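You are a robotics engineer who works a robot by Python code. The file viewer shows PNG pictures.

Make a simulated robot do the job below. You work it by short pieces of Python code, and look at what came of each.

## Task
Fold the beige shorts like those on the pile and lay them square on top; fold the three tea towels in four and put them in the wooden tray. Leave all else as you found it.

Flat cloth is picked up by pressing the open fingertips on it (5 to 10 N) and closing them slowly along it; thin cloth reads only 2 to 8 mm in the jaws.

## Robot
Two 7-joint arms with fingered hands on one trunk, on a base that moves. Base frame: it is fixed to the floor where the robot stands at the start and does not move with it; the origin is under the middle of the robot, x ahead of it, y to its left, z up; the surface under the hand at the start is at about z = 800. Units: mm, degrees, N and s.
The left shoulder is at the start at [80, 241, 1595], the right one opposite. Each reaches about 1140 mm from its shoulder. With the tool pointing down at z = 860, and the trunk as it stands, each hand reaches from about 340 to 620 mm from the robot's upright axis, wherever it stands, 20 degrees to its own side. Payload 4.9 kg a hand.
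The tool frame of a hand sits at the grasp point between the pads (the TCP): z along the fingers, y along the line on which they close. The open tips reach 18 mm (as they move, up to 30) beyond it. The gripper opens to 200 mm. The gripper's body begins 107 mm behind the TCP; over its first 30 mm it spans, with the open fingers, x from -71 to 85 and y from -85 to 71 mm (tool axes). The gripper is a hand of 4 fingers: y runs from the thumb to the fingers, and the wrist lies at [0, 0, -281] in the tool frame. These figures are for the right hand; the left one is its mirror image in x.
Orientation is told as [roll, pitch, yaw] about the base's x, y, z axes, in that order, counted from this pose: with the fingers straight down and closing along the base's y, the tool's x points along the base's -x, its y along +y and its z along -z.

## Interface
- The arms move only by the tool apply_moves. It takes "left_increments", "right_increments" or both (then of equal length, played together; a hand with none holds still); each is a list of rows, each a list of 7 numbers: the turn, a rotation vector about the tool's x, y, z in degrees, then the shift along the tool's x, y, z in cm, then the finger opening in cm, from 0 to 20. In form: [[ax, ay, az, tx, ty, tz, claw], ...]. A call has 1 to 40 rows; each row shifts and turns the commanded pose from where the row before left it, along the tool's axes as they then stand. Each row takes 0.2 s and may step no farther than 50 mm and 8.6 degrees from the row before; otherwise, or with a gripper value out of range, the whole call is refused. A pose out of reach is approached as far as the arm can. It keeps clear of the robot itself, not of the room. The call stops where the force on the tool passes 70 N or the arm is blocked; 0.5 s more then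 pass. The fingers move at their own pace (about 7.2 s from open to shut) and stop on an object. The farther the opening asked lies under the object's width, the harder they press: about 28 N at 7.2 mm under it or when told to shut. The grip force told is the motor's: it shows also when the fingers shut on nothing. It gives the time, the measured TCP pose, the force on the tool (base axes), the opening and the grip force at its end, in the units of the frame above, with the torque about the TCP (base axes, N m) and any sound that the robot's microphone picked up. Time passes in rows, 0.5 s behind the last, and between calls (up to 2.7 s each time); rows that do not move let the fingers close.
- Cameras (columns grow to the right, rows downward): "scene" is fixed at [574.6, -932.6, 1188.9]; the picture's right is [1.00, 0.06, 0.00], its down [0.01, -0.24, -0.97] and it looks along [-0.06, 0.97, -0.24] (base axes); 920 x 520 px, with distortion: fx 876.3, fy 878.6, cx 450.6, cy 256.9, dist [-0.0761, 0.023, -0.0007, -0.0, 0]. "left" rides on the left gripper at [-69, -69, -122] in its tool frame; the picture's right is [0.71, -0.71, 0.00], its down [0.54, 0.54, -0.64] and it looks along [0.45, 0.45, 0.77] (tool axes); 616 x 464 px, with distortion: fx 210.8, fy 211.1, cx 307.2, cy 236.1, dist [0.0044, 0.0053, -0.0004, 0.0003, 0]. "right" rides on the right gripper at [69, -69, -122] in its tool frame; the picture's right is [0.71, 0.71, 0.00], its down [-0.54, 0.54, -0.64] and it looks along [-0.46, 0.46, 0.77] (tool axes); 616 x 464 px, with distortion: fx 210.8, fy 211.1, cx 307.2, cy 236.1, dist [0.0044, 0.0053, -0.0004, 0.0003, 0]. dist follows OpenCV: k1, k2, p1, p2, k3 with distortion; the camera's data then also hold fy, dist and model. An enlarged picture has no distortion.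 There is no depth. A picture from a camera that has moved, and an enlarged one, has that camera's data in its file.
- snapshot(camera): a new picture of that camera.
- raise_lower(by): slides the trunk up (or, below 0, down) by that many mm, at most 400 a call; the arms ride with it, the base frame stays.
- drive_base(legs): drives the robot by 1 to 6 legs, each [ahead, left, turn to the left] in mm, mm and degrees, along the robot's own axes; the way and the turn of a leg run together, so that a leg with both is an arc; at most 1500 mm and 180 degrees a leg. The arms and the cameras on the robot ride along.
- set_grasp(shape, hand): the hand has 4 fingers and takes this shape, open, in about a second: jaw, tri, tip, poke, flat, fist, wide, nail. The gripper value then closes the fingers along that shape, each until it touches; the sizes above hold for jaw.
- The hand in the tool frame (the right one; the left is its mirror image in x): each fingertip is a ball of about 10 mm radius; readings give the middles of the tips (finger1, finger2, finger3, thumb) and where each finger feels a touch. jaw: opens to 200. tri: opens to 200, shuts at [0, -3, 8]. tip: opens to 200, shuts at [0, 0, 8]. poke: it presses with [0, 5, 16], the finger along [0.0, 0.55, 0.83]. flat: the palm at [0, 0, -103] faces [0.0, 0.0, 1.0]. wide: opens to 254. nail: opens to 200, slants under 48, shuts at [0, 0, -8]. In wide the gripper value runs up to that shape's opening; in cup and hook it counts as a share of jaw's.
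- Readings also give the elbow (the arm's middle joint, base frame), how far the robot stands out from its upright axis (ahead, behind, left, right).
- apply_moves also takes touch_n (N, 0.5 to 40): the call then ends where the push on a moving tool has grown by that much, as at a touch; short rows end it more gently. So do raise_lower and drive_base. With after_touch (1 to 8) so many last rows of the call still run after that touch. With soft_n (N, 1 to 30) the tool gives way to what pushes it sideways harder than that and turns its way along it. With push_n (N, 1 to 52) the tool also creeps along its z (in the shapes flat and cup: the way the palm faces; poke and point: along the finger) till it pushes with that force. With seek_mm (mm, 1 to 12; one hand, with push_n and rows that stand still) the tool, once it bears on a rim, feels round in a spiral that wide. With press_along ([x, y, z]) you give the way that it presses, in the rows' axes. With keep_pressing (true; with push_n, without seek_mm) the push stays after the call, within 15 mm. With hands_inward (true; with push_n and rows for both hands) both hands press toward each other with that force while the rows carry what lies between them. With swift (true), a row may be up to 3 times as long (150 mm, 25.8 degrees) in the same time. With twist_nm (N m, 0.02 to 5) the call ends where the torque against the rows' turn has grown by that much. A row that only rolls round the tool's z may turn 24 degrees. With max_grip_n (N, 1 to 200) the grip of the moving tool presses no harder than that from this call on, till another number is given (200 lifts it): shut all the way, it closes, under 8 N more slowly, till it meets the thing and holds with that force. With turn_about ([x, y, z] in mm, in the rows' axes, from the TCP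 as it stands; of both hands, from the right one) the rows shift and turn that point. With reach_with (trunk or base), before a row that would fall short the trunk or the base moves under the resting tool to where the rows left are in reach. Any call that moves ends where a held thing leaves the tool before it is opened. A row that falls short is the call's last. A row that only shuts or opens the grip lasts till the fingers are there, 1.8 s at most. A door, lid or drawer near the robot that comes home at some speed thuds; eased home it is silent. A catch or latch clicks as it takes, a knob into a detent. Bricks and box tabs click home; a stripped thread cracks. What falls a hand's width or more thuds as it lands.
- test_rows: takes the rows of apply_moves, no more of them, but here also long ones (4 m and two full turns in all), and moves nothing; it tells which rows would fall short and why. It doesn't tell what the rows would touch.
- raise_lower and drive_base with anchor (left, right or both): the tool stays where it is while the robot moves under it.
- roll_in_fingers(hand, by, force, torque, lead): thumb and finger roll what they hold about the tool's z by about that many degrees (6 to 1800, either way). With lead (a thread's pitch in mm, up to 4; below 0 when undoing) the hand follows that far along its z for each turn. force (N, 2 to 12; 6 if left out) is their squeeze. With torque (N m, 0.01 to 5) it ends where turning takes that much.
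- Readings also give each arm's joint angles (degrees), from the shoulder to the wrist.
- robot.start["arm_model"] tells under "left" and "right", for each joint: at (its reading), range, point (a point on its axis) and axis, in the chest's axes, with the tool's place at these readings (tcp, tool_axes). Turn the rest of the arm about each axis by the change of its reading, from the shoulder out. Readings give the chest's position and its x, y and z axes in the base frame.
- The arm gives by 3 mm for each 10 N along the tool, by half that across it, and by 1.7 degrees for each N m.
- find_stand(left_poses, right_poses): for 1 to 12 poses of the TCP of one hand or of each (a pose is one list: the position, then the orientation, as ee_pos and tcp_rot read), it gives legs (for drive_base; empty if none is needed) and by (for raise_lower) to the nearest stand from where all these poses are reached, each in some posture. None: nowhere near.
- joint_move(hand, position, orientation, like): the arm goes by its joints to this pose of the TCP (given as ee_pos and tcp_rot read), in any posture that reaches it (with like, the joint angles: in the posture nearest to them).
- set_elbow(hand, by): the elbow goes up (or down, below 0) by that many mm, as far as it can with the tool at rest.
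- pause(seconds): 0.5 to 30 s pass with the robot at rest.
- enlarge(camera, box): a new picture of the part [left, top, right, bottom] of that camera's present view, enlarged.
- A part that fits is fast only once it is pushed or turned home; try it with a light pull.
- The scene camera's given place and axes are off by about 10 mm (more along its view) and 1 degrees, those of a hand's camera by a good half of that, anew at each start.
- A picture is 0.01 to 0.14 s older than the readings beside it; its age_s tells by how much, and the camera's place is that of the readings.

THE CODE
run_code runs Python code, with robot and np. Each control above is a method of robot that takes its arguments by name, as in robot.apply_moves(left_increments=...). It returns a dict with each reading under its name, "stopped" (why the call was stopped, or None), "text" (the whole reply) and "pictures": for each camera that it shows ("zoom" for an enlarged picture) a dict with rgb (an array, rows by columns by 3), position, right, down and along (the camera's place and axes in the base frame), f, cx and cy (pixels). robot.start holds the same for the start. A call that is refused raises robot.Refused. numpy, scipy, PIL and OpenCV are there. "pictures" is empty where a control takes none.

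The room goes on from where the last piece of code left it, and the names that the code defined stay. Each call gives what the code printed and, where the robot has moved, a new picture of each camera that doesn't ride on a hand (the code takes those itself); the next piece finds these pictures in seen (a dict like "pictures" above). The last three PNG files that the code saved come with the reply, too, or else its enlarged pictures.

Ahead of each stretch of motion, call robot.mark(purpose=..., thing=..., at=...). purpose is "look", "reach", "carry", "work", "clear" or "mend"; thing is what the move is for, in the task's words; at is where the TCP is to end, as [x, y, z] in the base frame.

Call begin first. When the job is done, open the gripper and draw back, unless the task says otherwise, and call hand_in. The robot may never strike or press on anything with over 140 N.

Request:
begin()

```text
The code runs in /workdir/runs/start0.
time: 0.0
left_ee_pos: [388.3, 308.7, 999.8]
left_tcp_rot: [0.1, 0.2, -0.1]
left_contact_force: [0.0, 0.0, 0.0]
left_wrist_torque: [0.0, 0.0, 0.0]
left_grip_width: 199.9
left_gripper_force: 0.2
left_shape: jaw
left_fingertips: [[-110.3, 0.4, 8.8], [0.1, 110.5, 8.3], [110.5, -0.3, 8.4], [0.3, -110.2, 8.4]]
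left_joint angles: [93.0, -37.7, -52.9, 129.6, -30.0, -102.6, 36.0]
left_elbow: [126.0, -10.0, 1226.0]
right_ee_pos: [668.3, -110.3, 1020.5]
right_tcp_rot: [0.0, 0.1, 0.0]
right_contact_force: [0.0, 0.0, 0.0]
right_wrist_torque: [0.0, 0.0, 0.0]
right_grip_width: 199.9
right_gripper_force: 0.2
right_shape: jaw
right_fingertips: [[109.4, -0.4, 7.4], [0.2, 109.0, 7.9], [-109.3, 0.2, 8.5], [-0.8, -109.3, 7.9]]
right_joint angles: [35.7, 44.6, -80.0, 90.2, 44.1, -97.1, -42.7]
right_elbow: [363.0, -394.0, 1282.0]
trunk travel left (down, up): [-613.0, 227.0]
robot x, y, heading: [5.7, 1.5, 0.2]
stands out: [790.0, 300.0, 430.0, 490.0]
chest position: [5.6, -1.2, 1595.1]
chest axes: [[1.0, -0.0001, -0.0035], [0.0001, 1.0, 0.0008], [0.0035, -0.0008, 1.0]]
at 0 s; pictures: scene
```

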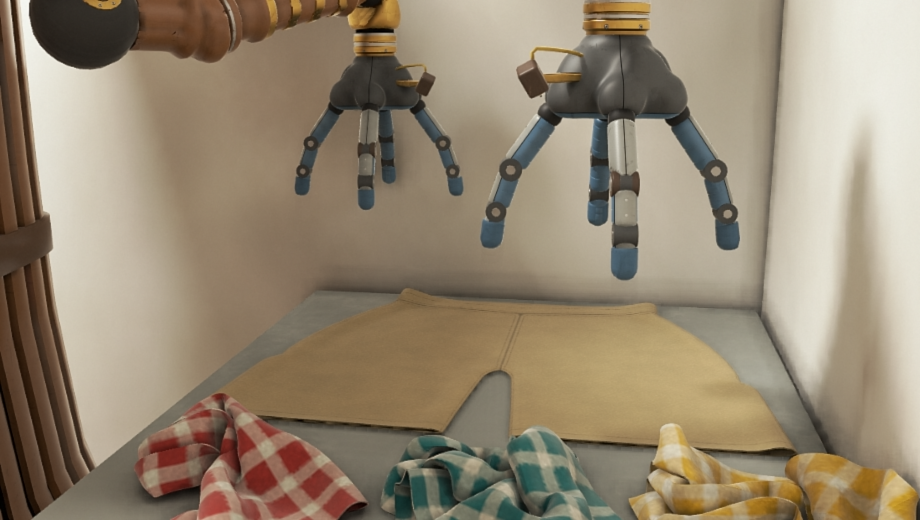

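```python
from PIL import Image
import json
print(robot.start.keys())
print(robot.start['arm_model'])
def save(p,name,scale=1):
    im=Image.fromarray(p['rgb'])
    if scale!=1: im=im.resize((int(im.width*scale),int(im.height*scale)),Image.LANCZOS)
    im.save(name)
L=robot.snapshot(camera='left'); R=robot.snapshot(camera='right')
print(L.keys())
pl=L['pictures']['left']; pr=R['pictures']['right']
print({k:v for k,v in pl.items() if k!='rgb'})
print({k:v for k,v in pr.items() if k!='rgb'})
print({k:v for k,v in robot.start['pictures']['scene'].items() if k!='rgb'})
save(pl,'l.png',2); save(pr,'r.png',2)
```

```text
dict_keys(['stopped', 'text', 'time', 'left_ee_pos', 'left_tcp_rot', 'left_contact_force', 'left_wrist_torque', 'left_grip_width', 'left_gripper_force', 'left_shape', 'left_fingertips', 'left_joint angles', 'left_elbow', 'right_ee_pos', 'right_tcp_rot', 'right_contact_force', 'right_wrist_torque', 'right_grip_width', 'right_gripper_force', 'right_shape', 'right_fingertips', 'right_joint angles', 'right_elbow', 'trunk travel left (down, up)', 'robot x, y, heading', 'stands out', 'chest position', 'chest axes', 'pictures', 'arm_model'])
{'left': {'at': [93.0, -37.66, -52.89, 129.56, -29.99, -102.64, 36.02], 'range': [[-107.0, 107.0], [-66.0, 124.0], [-147.0, 147.0], [2.0, 147.0], [-164.0, 164.0], [-115.0, 115.0], [-172.0, 172.0]], 'point': [[74.0, 242.3, 110.5], [74.4, 242.2, 0.2], [79.1, 160.2, -105.9], [122.0, -9.5, -368.7], [219.2, 88.8, -374.3], [380.2, 310.2, -312.2], [380.5, 310.3, -382.2]], 'axis': [[-0.0035, 0.0008, 1.0], [0.9986, 0.0524, 0.0034], [-0.0348, 0.6108, 0.791], [0.6338, -0.5985, 0.49], [-0.5735, -0.7887, -0.2214], [0.8084, -0.5886, 0.0029], [-0.0039, -0.0004, 1.0]], 'slides': [False, False, False, False, False, False, False], 'tcp': [381.3,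 310.3, -592.9], 'tool_axes': [[-1.0, 0.0008, -0.0039], [0.0008, 1.0, 0.0004], [0.0039, 0.0004, -1.0]]}, 'right': {'at': [35.67, 44.57, -80.0, 90.25, 44.06, -97.09, -42.66], 'range': [[-107.0, 107.0], [-66.0, 124.0], [-147.0, 147.0], [2.0, 147.0], [-164.0, 164.0], [-115.0, 115.0], [-172.0, 172.0]], 'point': [[74.0, -239.6, 110.9], [74.4, -239.7, 0.6], [151.2, -294.7, -94.7], [358.4, -392.8, -311.9], [471.0, -313.2, -324.5], [659.6, -108.4, -288.9], [660.0, -108.5, -358.9]], 'axis': [[0.0035, -0.0008, -1.0], [-0.5831, -0.8124, -0.0014], [0.5725, -0.4097, -0.7101], [0.4663, -0.5497, 0.6931], [0.6719, 0.7297, 0.1268], [0.7353, -0.6778, 0.0046], [0.0056, -0.0007, -1.0]], 'slides': [False, False, False, False, False, False, False], 'tcp': [661.1, -108.6, -569.6], 'tool_axes': [[-1.0, 0.0001, -0.0056], [0.0001, 1.0, -0.0007], [0.0056, -0.0007, -1.0]]}}
dict_keys(['stopped', 'text', 'taken', 'pictures'])
{'position': array([ 457.3,  239.6, 1121.2]), 'right': array([-0.7078, -0.7064,  0.0012]), 'down': array([-0.5386,  0.5408,  0.646 ]), 'along': array([-0.457 ,  0.4566, -0.7633]), 'f': 210.8, 'cx': 307.2, 'cy': 236.1, 'fy': 211.1, 'dist': array([ 0.0044,  0.0053, -0.0004,  0.0003,  0.    ]), 'model': 'radial', 'age_s': 0.045}
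{'position': array([ 599.2, -178.6, 1142.6]), 'right': array([-0.7072,  0.707 ,  0.0021]), 'down': array([0.5428, 0.541 , 0.6424]), 'along': array([ 0.4531,  0.4554, -0.7664]), 'f': 210.8, 'cx': 307.2, 'cy': 236.1, 'fy': 211.1, 'dist': array([ 0.0044,  0.0053, -0.0004,  0.0003,  0.    ]), 'model': 'radial', 'age_s': 0.019}
{'position': array([ 574.6, -932.6, 1188.9]), 'right': array([0.9981, 0.0622, 0.    ]), 'down': array([ 0.0149, -0.2391, -0.9709]), 'along': array([-0.0604,  0.969 , -0.2395]), 'f': 876.3, 'cx': 450.6, 'cy': 256.9, 'fy': 878.6, 'dist': array([-0.0761,  0.023 , -0.0007, -0.    ,  0.    ]), 'model': 'radial', 'age_s': 0.048}
at 0 s; pictures: l.png, r.png
```

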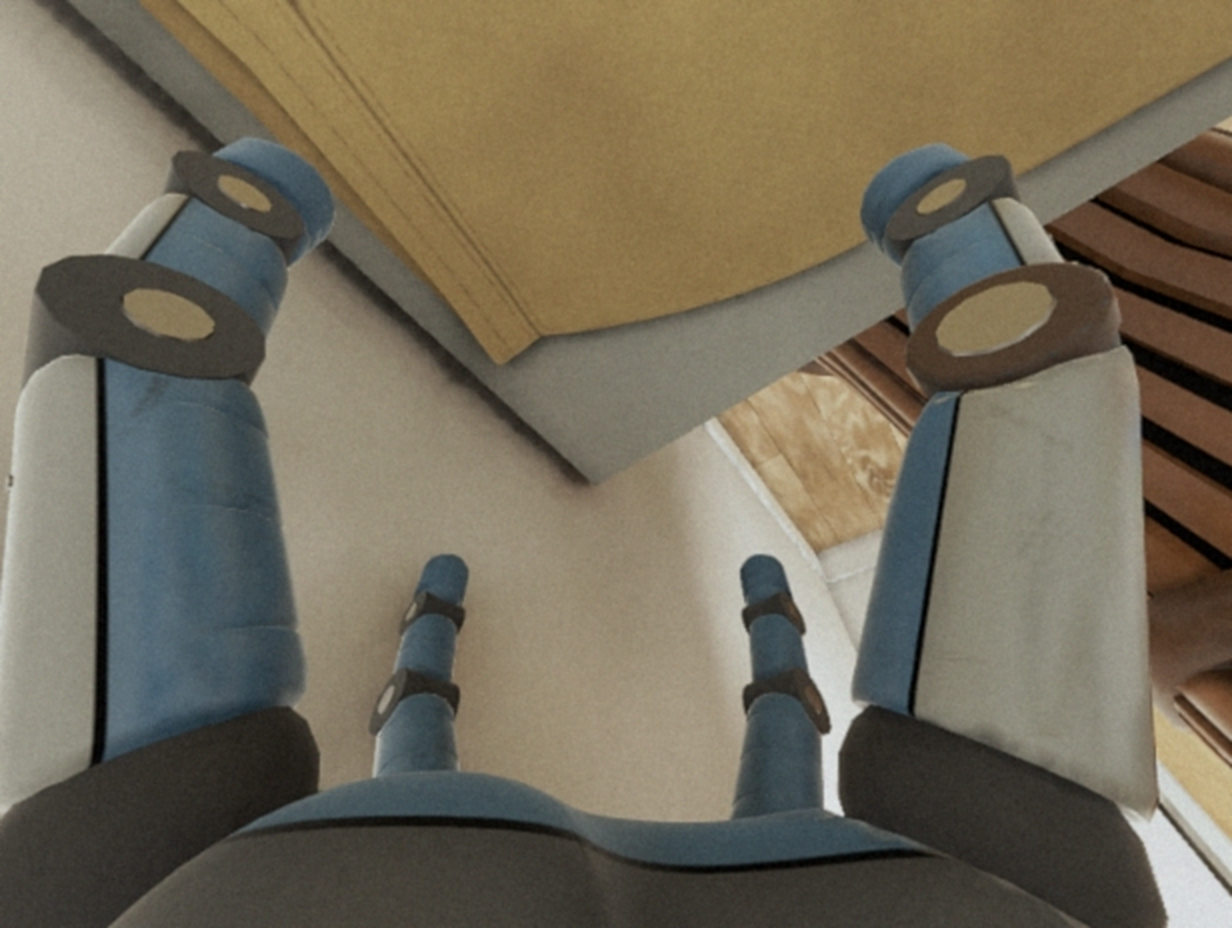

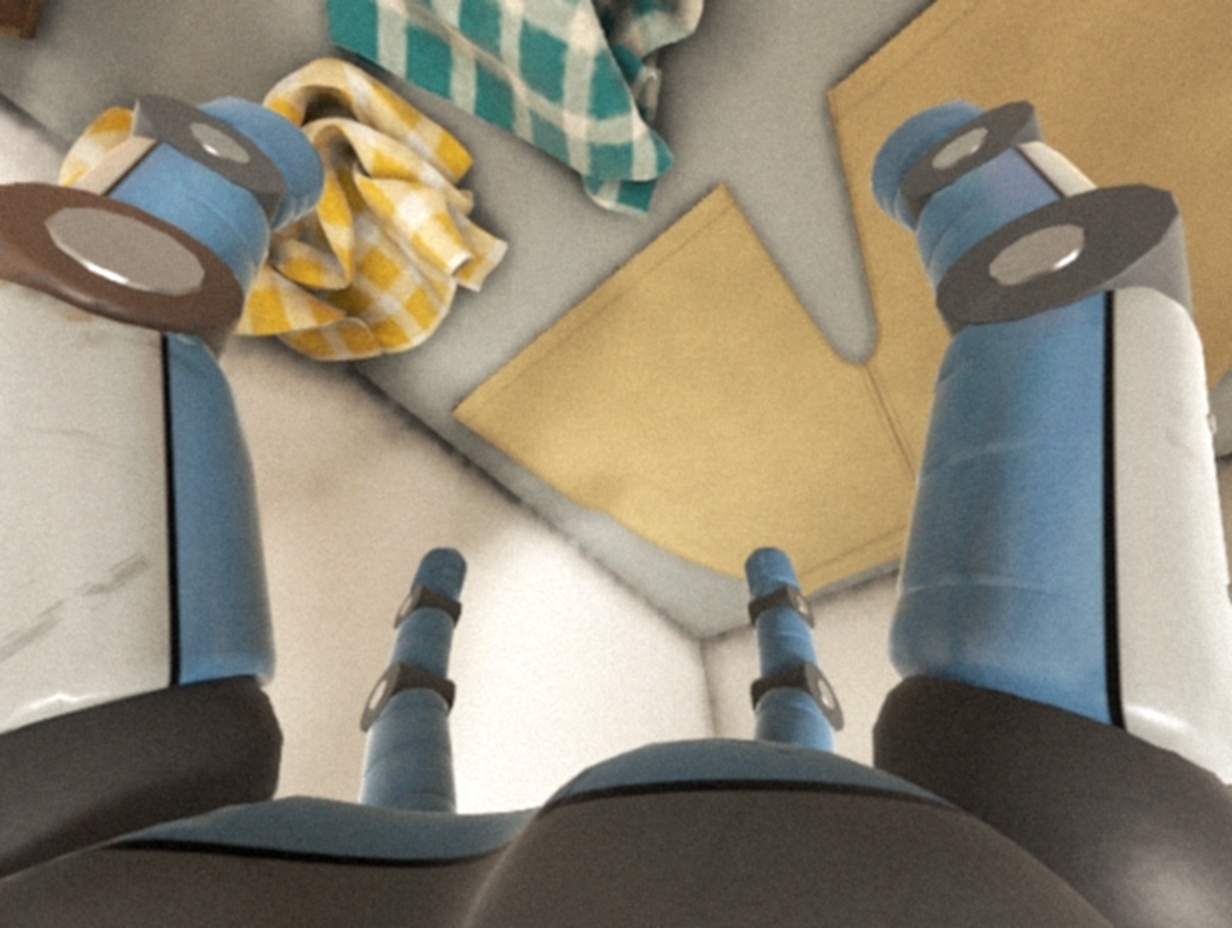

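```python
import cv2
from scipy.spatial.transform import Rotation as Rot
def Kd(p):
    K=np.array([[p['f'],0,p['cx']],[0,p.get('fy',p['f']),p['cy']],[0,0,1.]])
    d=np.array(p.get('dist',np.zeros(5)),float)
    return K,d
def Rc(p): return np.array([p['right'],p['down'],p['along']],float)
def ray(p,u,v):
    K,d=Kd(p)
    n=cv2.undistortPoints(np.array([[[u,v]]],float),K,d)[0,0]
    r=Rc(p).T@np.array([n[0],n[1],1.]); return r/np.linalg.norm(r)
def px2w(p,u,v,z=800):
    r=ray(p,u,v); o=np.array(p['position'],float)
    return o+r*(z-o[2])/r[2]
def w2px(p,P):
    P=np.asarray(P,float); K,d=Kd(p)
    c=(P-np.array(p['position']))@Rc(p).T
    zz=np.where(c[...,2]>1e-3,c[...,2],np.nan)
    x=c[...,0]/zz; y=c[...,1]/zz; r2=x*x+y*y
    k=1+d[0]*r2+d[1]*r2**2+d[4]*r2**3
    xd=x*k+2*d[2]*x*y+d[3]*(r2+2*x*x); yd=y*k+d[2]*(r2+2*y*y)+2*d[3]*x*y
    u=K[0,0]*xd+K[0,2]; v=K[1,1]*yd+K[1,2]
    bad=r2>6
    u=np.where(bad,np.nan,u); v=np.where(bad,np.nan,v)
    return np.stack([u,v],-1)
def tri(obs):
    A=np.zeros((3,3));b=np.zeros(3)
    for p,u,v in obs:
        r=ray(p,u,v);M=np.eye(3)-np.outer(r,r);A+=M;b+=M@np.array(p['position'],float)
    X=np.linalg.solve(A,b)
    return X,[np.linalg.norm(np.cross(X-np.array(p['position']),ray(p,u,v))) for p,u,v in obs]
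def top(p,name=None,xr=(150,950),yr=(-900,600),z=800,s=1.0,grid=100):
    # picture: up = +x, left = +y
    xs=np.arange(xr[1],xr[0],-1/s); ys=np.arange(yr[1],yr[0],-1/s)
    X,Y=np.meshgrid(xs,ys,indexing='ij')
    uv=w2px(p,np.stack([X,Y,np.full_like(X,z)],-1))
    uv=np.nan_to_num(uv,nan=-10).astype(np.float32)
    im=cv2.remap(p['rgb'],uv[...,0],uv[...,1],cv2.INTER_CUBIC,borderValue=0)
    im=np.ascontiguousarray(im)
    if grid:
        ov=im.copy()
        for x in range(int(np.ceil(xr[0]/grid))*grid,int(xr[1])+1,grid):
            r=int(round((xr[1]-x)*s)); cv2.line(ov,(0,r),(im.shape[1],r),(0,255,255),1)
        for y in range(int(np.ceil(yr[0]/grid))*grid,int(yr[1])+1,grid):
            c=int(round((yr[1]-y)*s)); cv2.line(ov,(c,0),(c,im.shape[0]),(0,255,255),1)
        im=cv2.addWeighted(ov,0.4,im,0.6,0)
        for x in range(int(np.ceil(xr[0]/grid))*grid,int(xr[1])+1,grid):
            r=int(round((xr[1]-x)*s)); cv2.putText(im,str(x),(2,r-2),0,0.45,(255,0,255),1,cv2.LINE_AA)
        for y in range(int(np.ceil(yr[0]/grid))*grid,int(yr[1])+1,grid):
            c=int(round((yr[1]-y)*s)); cv2.putText(im,str(y),(c+2,12),0,0.45,(255,0,255),1,cv2.LINE_AA)
    if name: Image.fromarray(im).save(name)
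    return im
ps=robot.start['pictures']['scene']; ps0=ps; pl0=pl; pr0=pr
top(ps,'a.png'); top(pr,'b.png'); top(pl,'c.png')
```

```text
at 0 s; pictures: a.png, b.png, c.png
```

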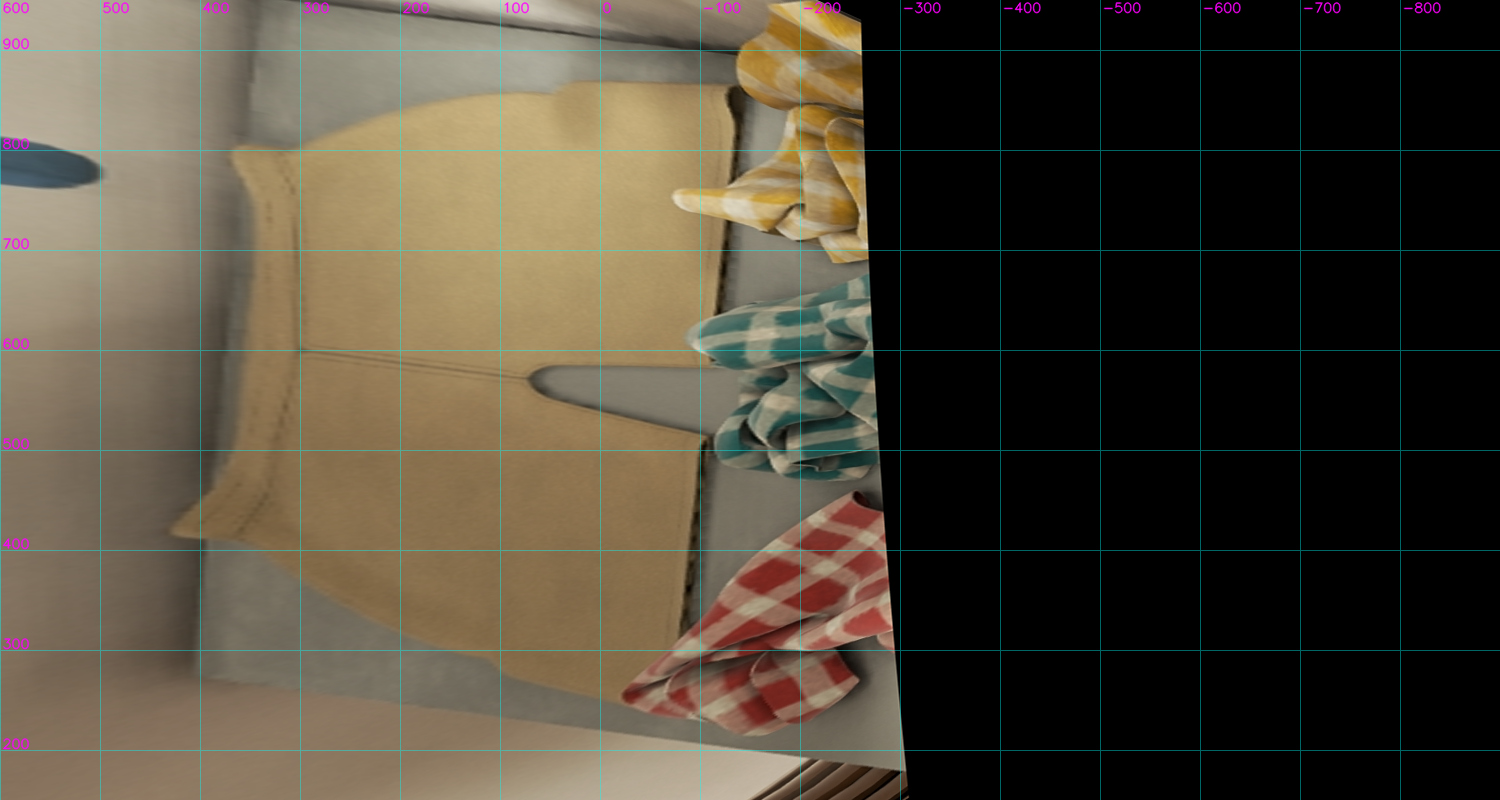

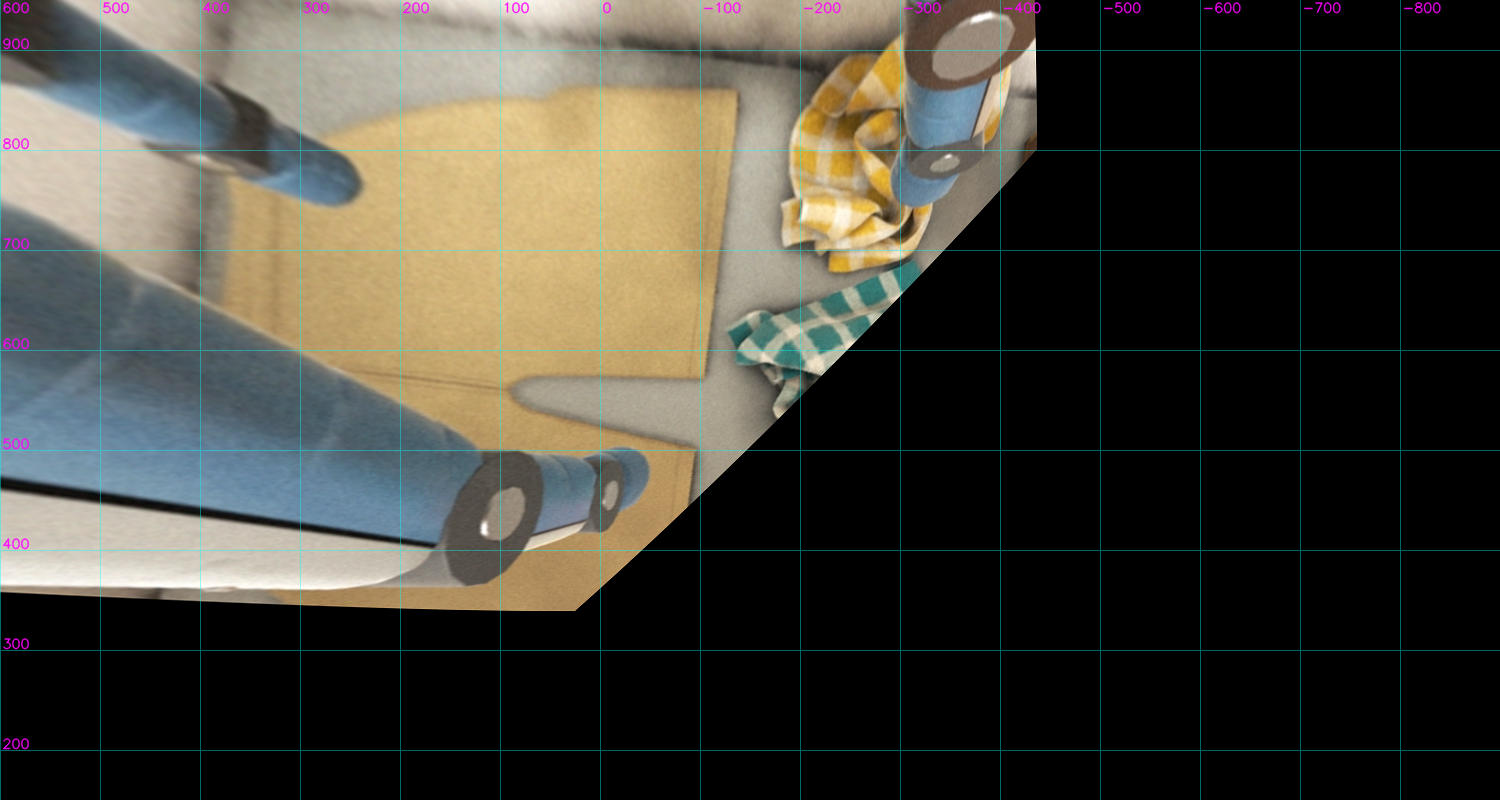

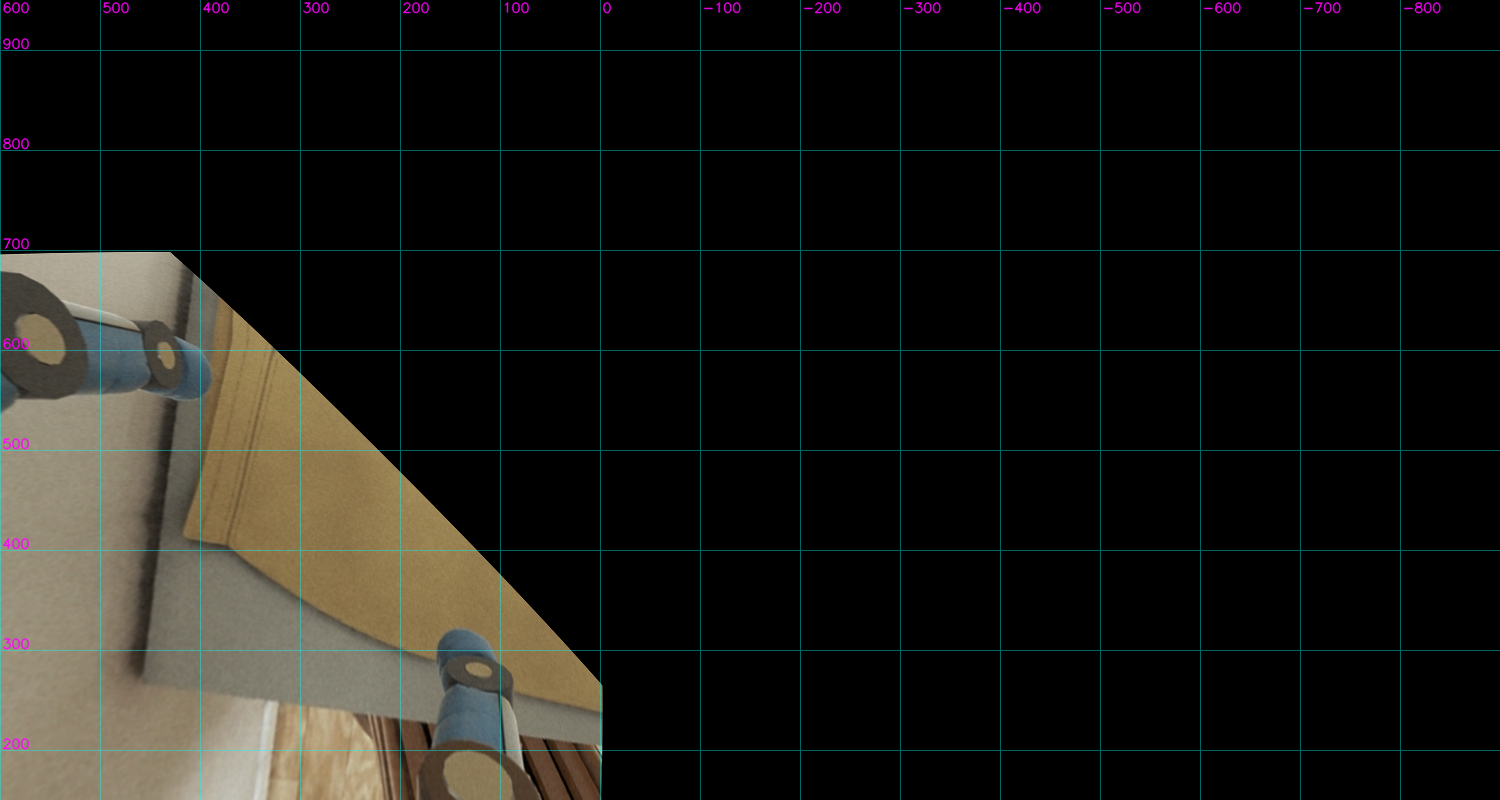

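```python
R0=np.diag([-1.,1,-1])
def RM(rpy): return Rot.from_euler('xyz',rpy,degrees=True).as_matrix()@R0
def RPY(R): return Rot.from_matrix(R@R0).as_euler('xyz',degrees=True)
S=dict(robot.start)
def upd(r):
    for k,v in r.items():
        if k not in('pictures','text'): S[k]=v
    return r
def cur(h): return np.array(S[h+'_ee_pos'],float),RM(S[h+'_tcp_rot'])
G={'left':200.,'right':200.}
def show(r=None,hs=('left','right')):
    print('t',S['time'],'stopped:',S.get('stopped'),'base',S.get('robot x, y, heading'),'chest',S.get('chest position'))
    for h in hs:
        print(' ',h,S[h+'_ee_pos'],S[h+'_tcp_rot'],'F',S[h+'_contact_force'],'w',S[h+'_grip_width'],'gf',S[h+'_gripper_force'],'elb',S[h+'_elbow'],'q',S[h+'_joint angles'])
def poses2rows(p0,R0_,poses):
    rows=[];p,R=p0,R0_
    for q,Q,g in poses:
        t=R.T@(np.array(q)-p); a=Rot.from_matrix(R.T@Q).as_rotvec(degrees=True)
        rows.append([float(x) for x in list(a)+list(t/10)+[g/10]]); p,R=np.array(q,float),Q
    return rows
def seg(p0,Ra,g0,p1,Rb,g1,n=None,step=40,astep=7.5):
    p0=np.array(p0,float);p1=np.array(p1,float)
    rv=Rot.from_matrix(Ra.T@Rb).as_rotvec()
    if n is None: n=int(max(1,np.ceil(np.linalg.norm(p1-p0)/step),np.ceil(np.degrees(np.linalg.norm(rv))/astep)))
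    return [(p0+(p1-p0)*i/n,Ra@Rot.from_rotvec(rv*i/n).as_matrix(),g1) for i in range(1,n+1)]
def path(h,wps,step=40,astep=7.5):
    # wps: (pos, R or rpy or None, grip or None, [n])
    p,R=cur(h);g=G[h];out=[]
    for w in wps:
        q=p if w[0] is None else np.array(w[0],float)
        Q=R if w[1] is None else (w[1] if np.ndim(w[1])==2 else RM(w[1]))
        g1=g if len(w)<3 or w[2] is None else w[2]
        out+=seg(p,R,g,q,Q,g1,n=w[3] if len(w)>3 else None,step=step,astep=astep);p,R,g=q,Q,g1
    return out
def mk(left=None,right=None):
    kw={}
    n=max(len(x) for x in (left,right) if x)
    for h,ps_ in(('left',left),('right',right)):
        if ps_:
            ps_=list(ps_)+[ps_[-1]]*(n-len(ps_))
            kw[h+'_increments']=poses2rows(*cur(h),ps_)
    return kw
def test(left=None,right=None):
    r=robot.test_rows(**mk(left,right)); print(r['text']); return r
def go(left=None,right=None,quiet=False,**kw):
    r=upd(robot.apply_moves(**mk(left,right),**kw))
    if left: G['left']=left[-1][2]
    if right: G['right']=right[-1][2]
    if not quiet: show(hs=[h for h,x in(('left',left),('right',right)) if x])
    return r
def snap(c): return robot.snapshot(camera=c)['pictures'][c]
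for tgt,rpy in [([480,-430,1120],[0,0,-120]),([450,-450,1150],[0,0,-135]),([480,-450,1120],[0,0,-90])]:
    test(right=path('right',[(tgt,rpy)]))
```

```text
every row is in reach
right fingertips at the last pose, as now bent (base frame): [[533.0, -335.0, 1113.0], [573.0, -484.0, 1113.0], [424.0, -523.0, 1112.0], [383.0, -374.0, 1113.0]]
every row is in reach
right fingertips at the last pose, as now bent (base frame): [[526.0, -372.0, 1142.0], [525.0, -526.0, 1142.0], [371.0, -526.0, 1142.0], [371.0, -371.0, 1142.0]]
every row is in reach
right fingertips at the last pose, as now bent (base frame): [[479.0, -340.0, 1113.0], [588.0, -449.0, 1113.0], [479.0, -558.0, 1112.0], [369.0, -449.0, 1112.0]]
at 0 s; pictures: scene
```

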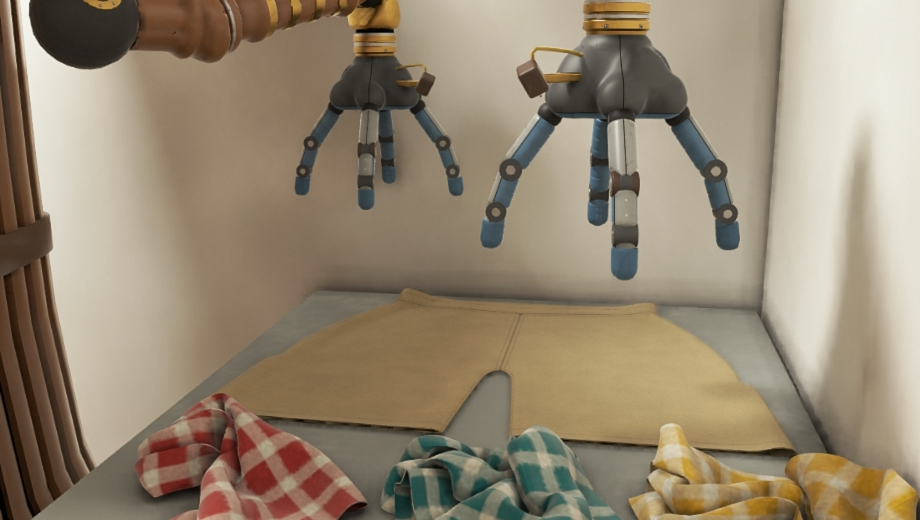

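```python
robot.mark(purpose='look',thing='the pile and the wooden tray',at=[480,-400,1120])
go(right=path('right',[([480,-400,1120],[0,0,-120])]))
pr1=snap('right'); save(pr1,'r.png',2); top(pr1,'b.png',xr=(50,950),yr=(-1200,100))
```

```text
t 4.5 stopped: None base [5.7, 1.5, 0.2] chest [3.6, -3.4, 1594.7]
  right [477.9, -400.0, 1120.7] [0.2, 0.0, -120.0] F [0.1, -0.2, 2.3] w 199.9 gf 0.1 elb [128.0, -621.0, 1361.0] q [88.9, 59.6, -101.9, 126.1, 58.3, -98.8, 67.8]
at 4 s; pictures: scene, r.png, b.png
```

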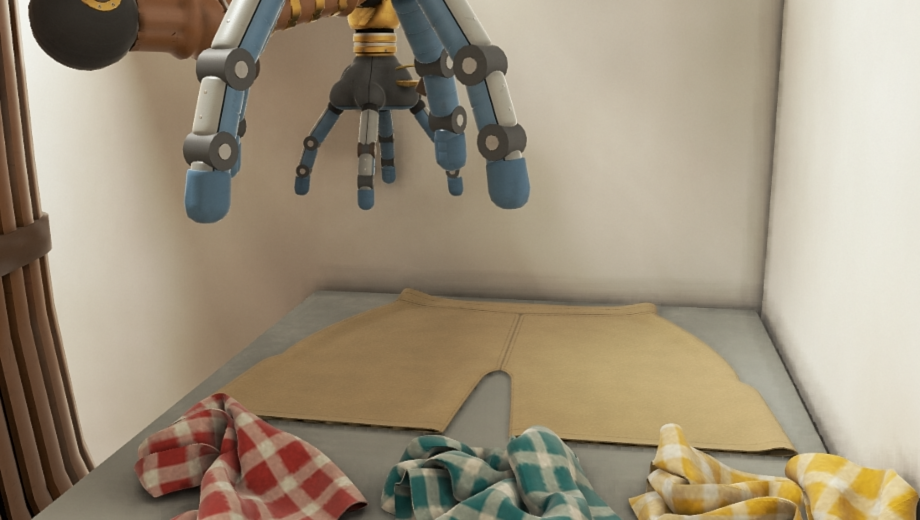

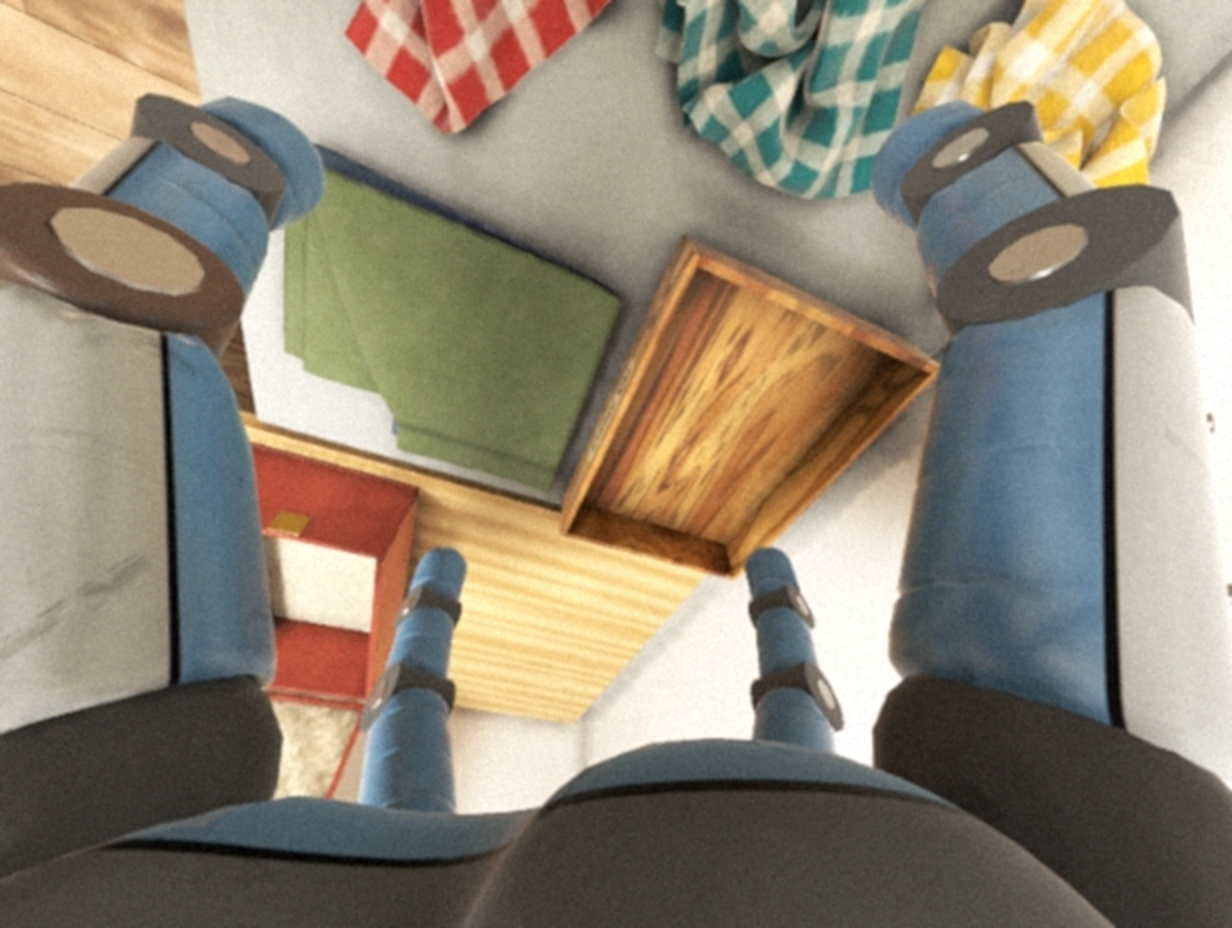

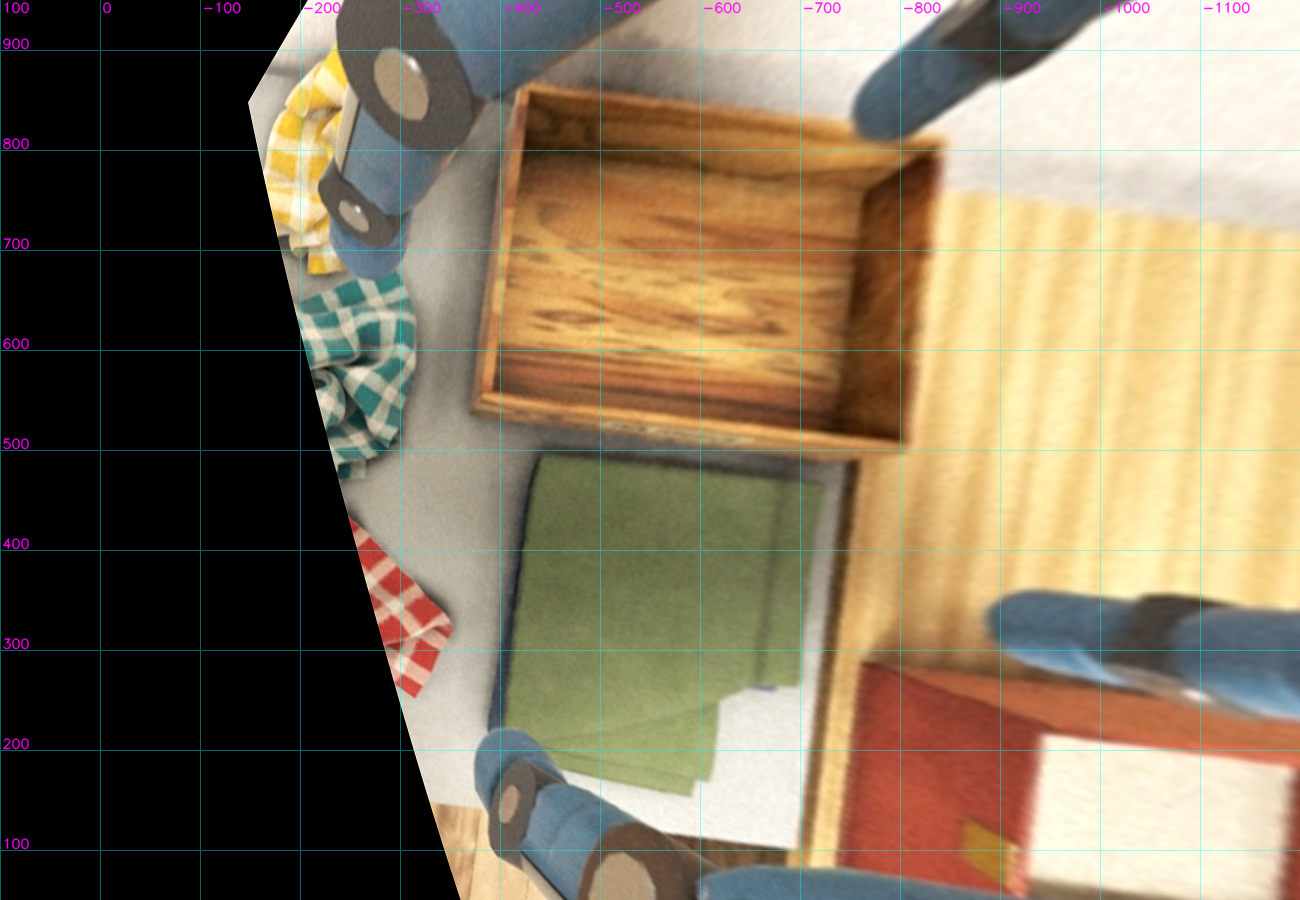

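```python
z1=robot.enlarge(camera='right',box=[120,55,330,265])['pictures']['zoom']
print(z1['rgb'].shape,{k:v for k,v in z1.items() if k!='rgb'})
save(z1,'z.png',1)
im=top(z1,None,xr=(100,550),yr=(-760,-340),z=830,s=2.5,grid=50); Image.fromarray(im).save('b.png')
```

```text
(462, 616, 3) {'position': array([ 451.9, -305.2, 1242.5]), 'right': array([0.9659, 0.2589, 0.0022]), 'down': array([ 0.1967, -0.7392,  0.6441]), 'along': array([ 0.1683, -0.6217, -0.765 ]), 'f': 467.2, 'cx': 488.9, 'cy': 397.9, 'age_s': 0.034}
at 4 s; pictures: z.png, b.png
```

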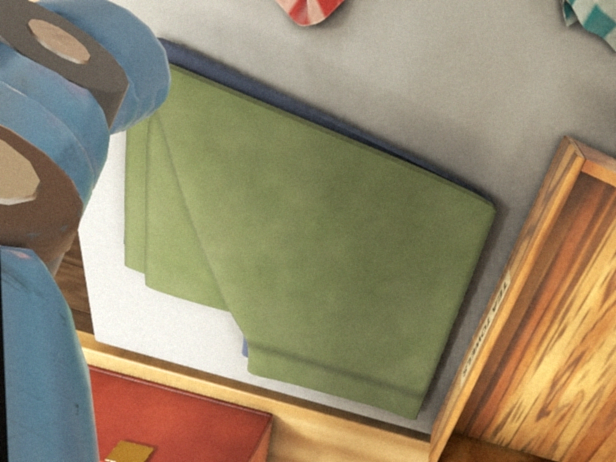

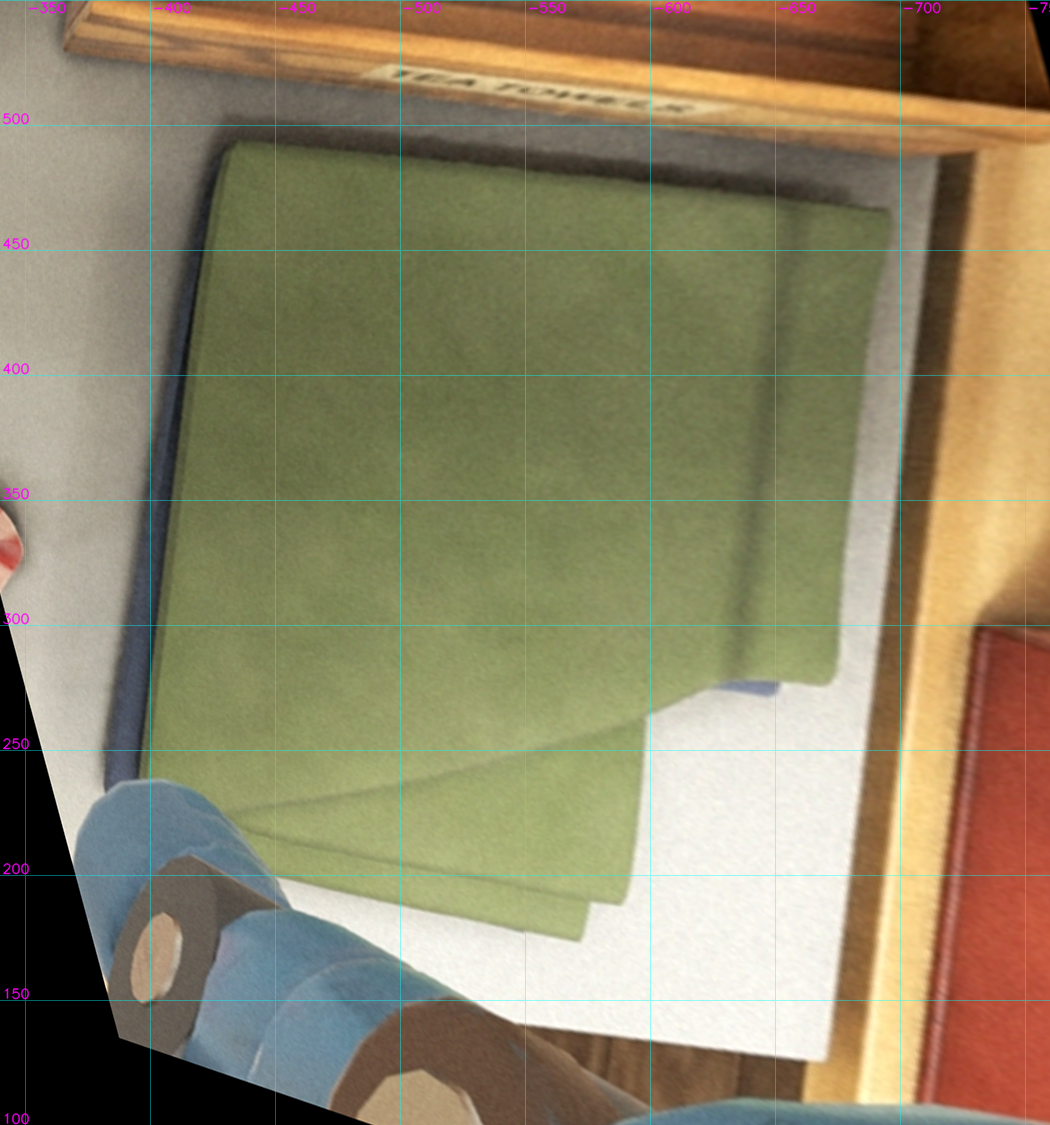

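```python
def tipsW(h,St=None):
    St=St or S
    p=np.array(St[h+'_ee_pos']);R=RM(St[h+'_tcp_rot'])
    return p+np.array(St[h+'_fingertips'])@R.T
def overlay(p,pts,name,scale=2,rad=10,box=None):
    im=cv2.resize(p['rgb'],None,fx=scale,fy=scale,interpolation=cv2.INTER_CUBIC)
    for P in pts:
        uv=w2px(p,P)
        if np.isnan(uv).any(): continue
        d=np.dot(np.array(P)-p['position'],p['along'])
        cv2.circle(im,(int((uv[0]+.5)*scale),int((uv[1]+.5)*scale)),max(2,int(rad*p['f']/d*scale)),(255,0,0),1)
    if box: im=im[box[1]*scale:box[3]*scale,box[0]*scale:box[2]*scale]
    Image.fromarray(im).save(name)
ps1=snap('scene'); S1=dict(S)
overlay(ps0,list(tipsW('left',robot.start))+list(tipsW('right',robot.start)),'a.png',scale=3,box=(270,140,770,330))
overlay(ps1,list(tipsW('left'))+list(tipsW('right')),'b.png',scale=3,box=(150,100,650,260))
overlay(pr1,list(tipsW('right')),'c.png',scale=2)
print(w2px(ps0,tipsW('left',robot.start)),w2px(ps0,tipsW('right',robot.start)),w2px(ps1,tipsW('right')))
```

```text
[[451.5326268  183.09828248]
 [385.47534298 170.60335993]
 [299.6002597  180.98145217]
 [362.57336217 195.09772945]] [[487.58979316 229.42626681]
 [591.43998195 210.09276031]
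 [717.56152463 233.95500939]
 [617.17743482 259.40783758]] [[446.12872465 149.01642524]
 [500.72452454 182.40185076]
 [212.18611883 194.07088752]
 [225.04768546 156.33376455]]
at 4 s; pictures: a.png, b.png, c.png
```

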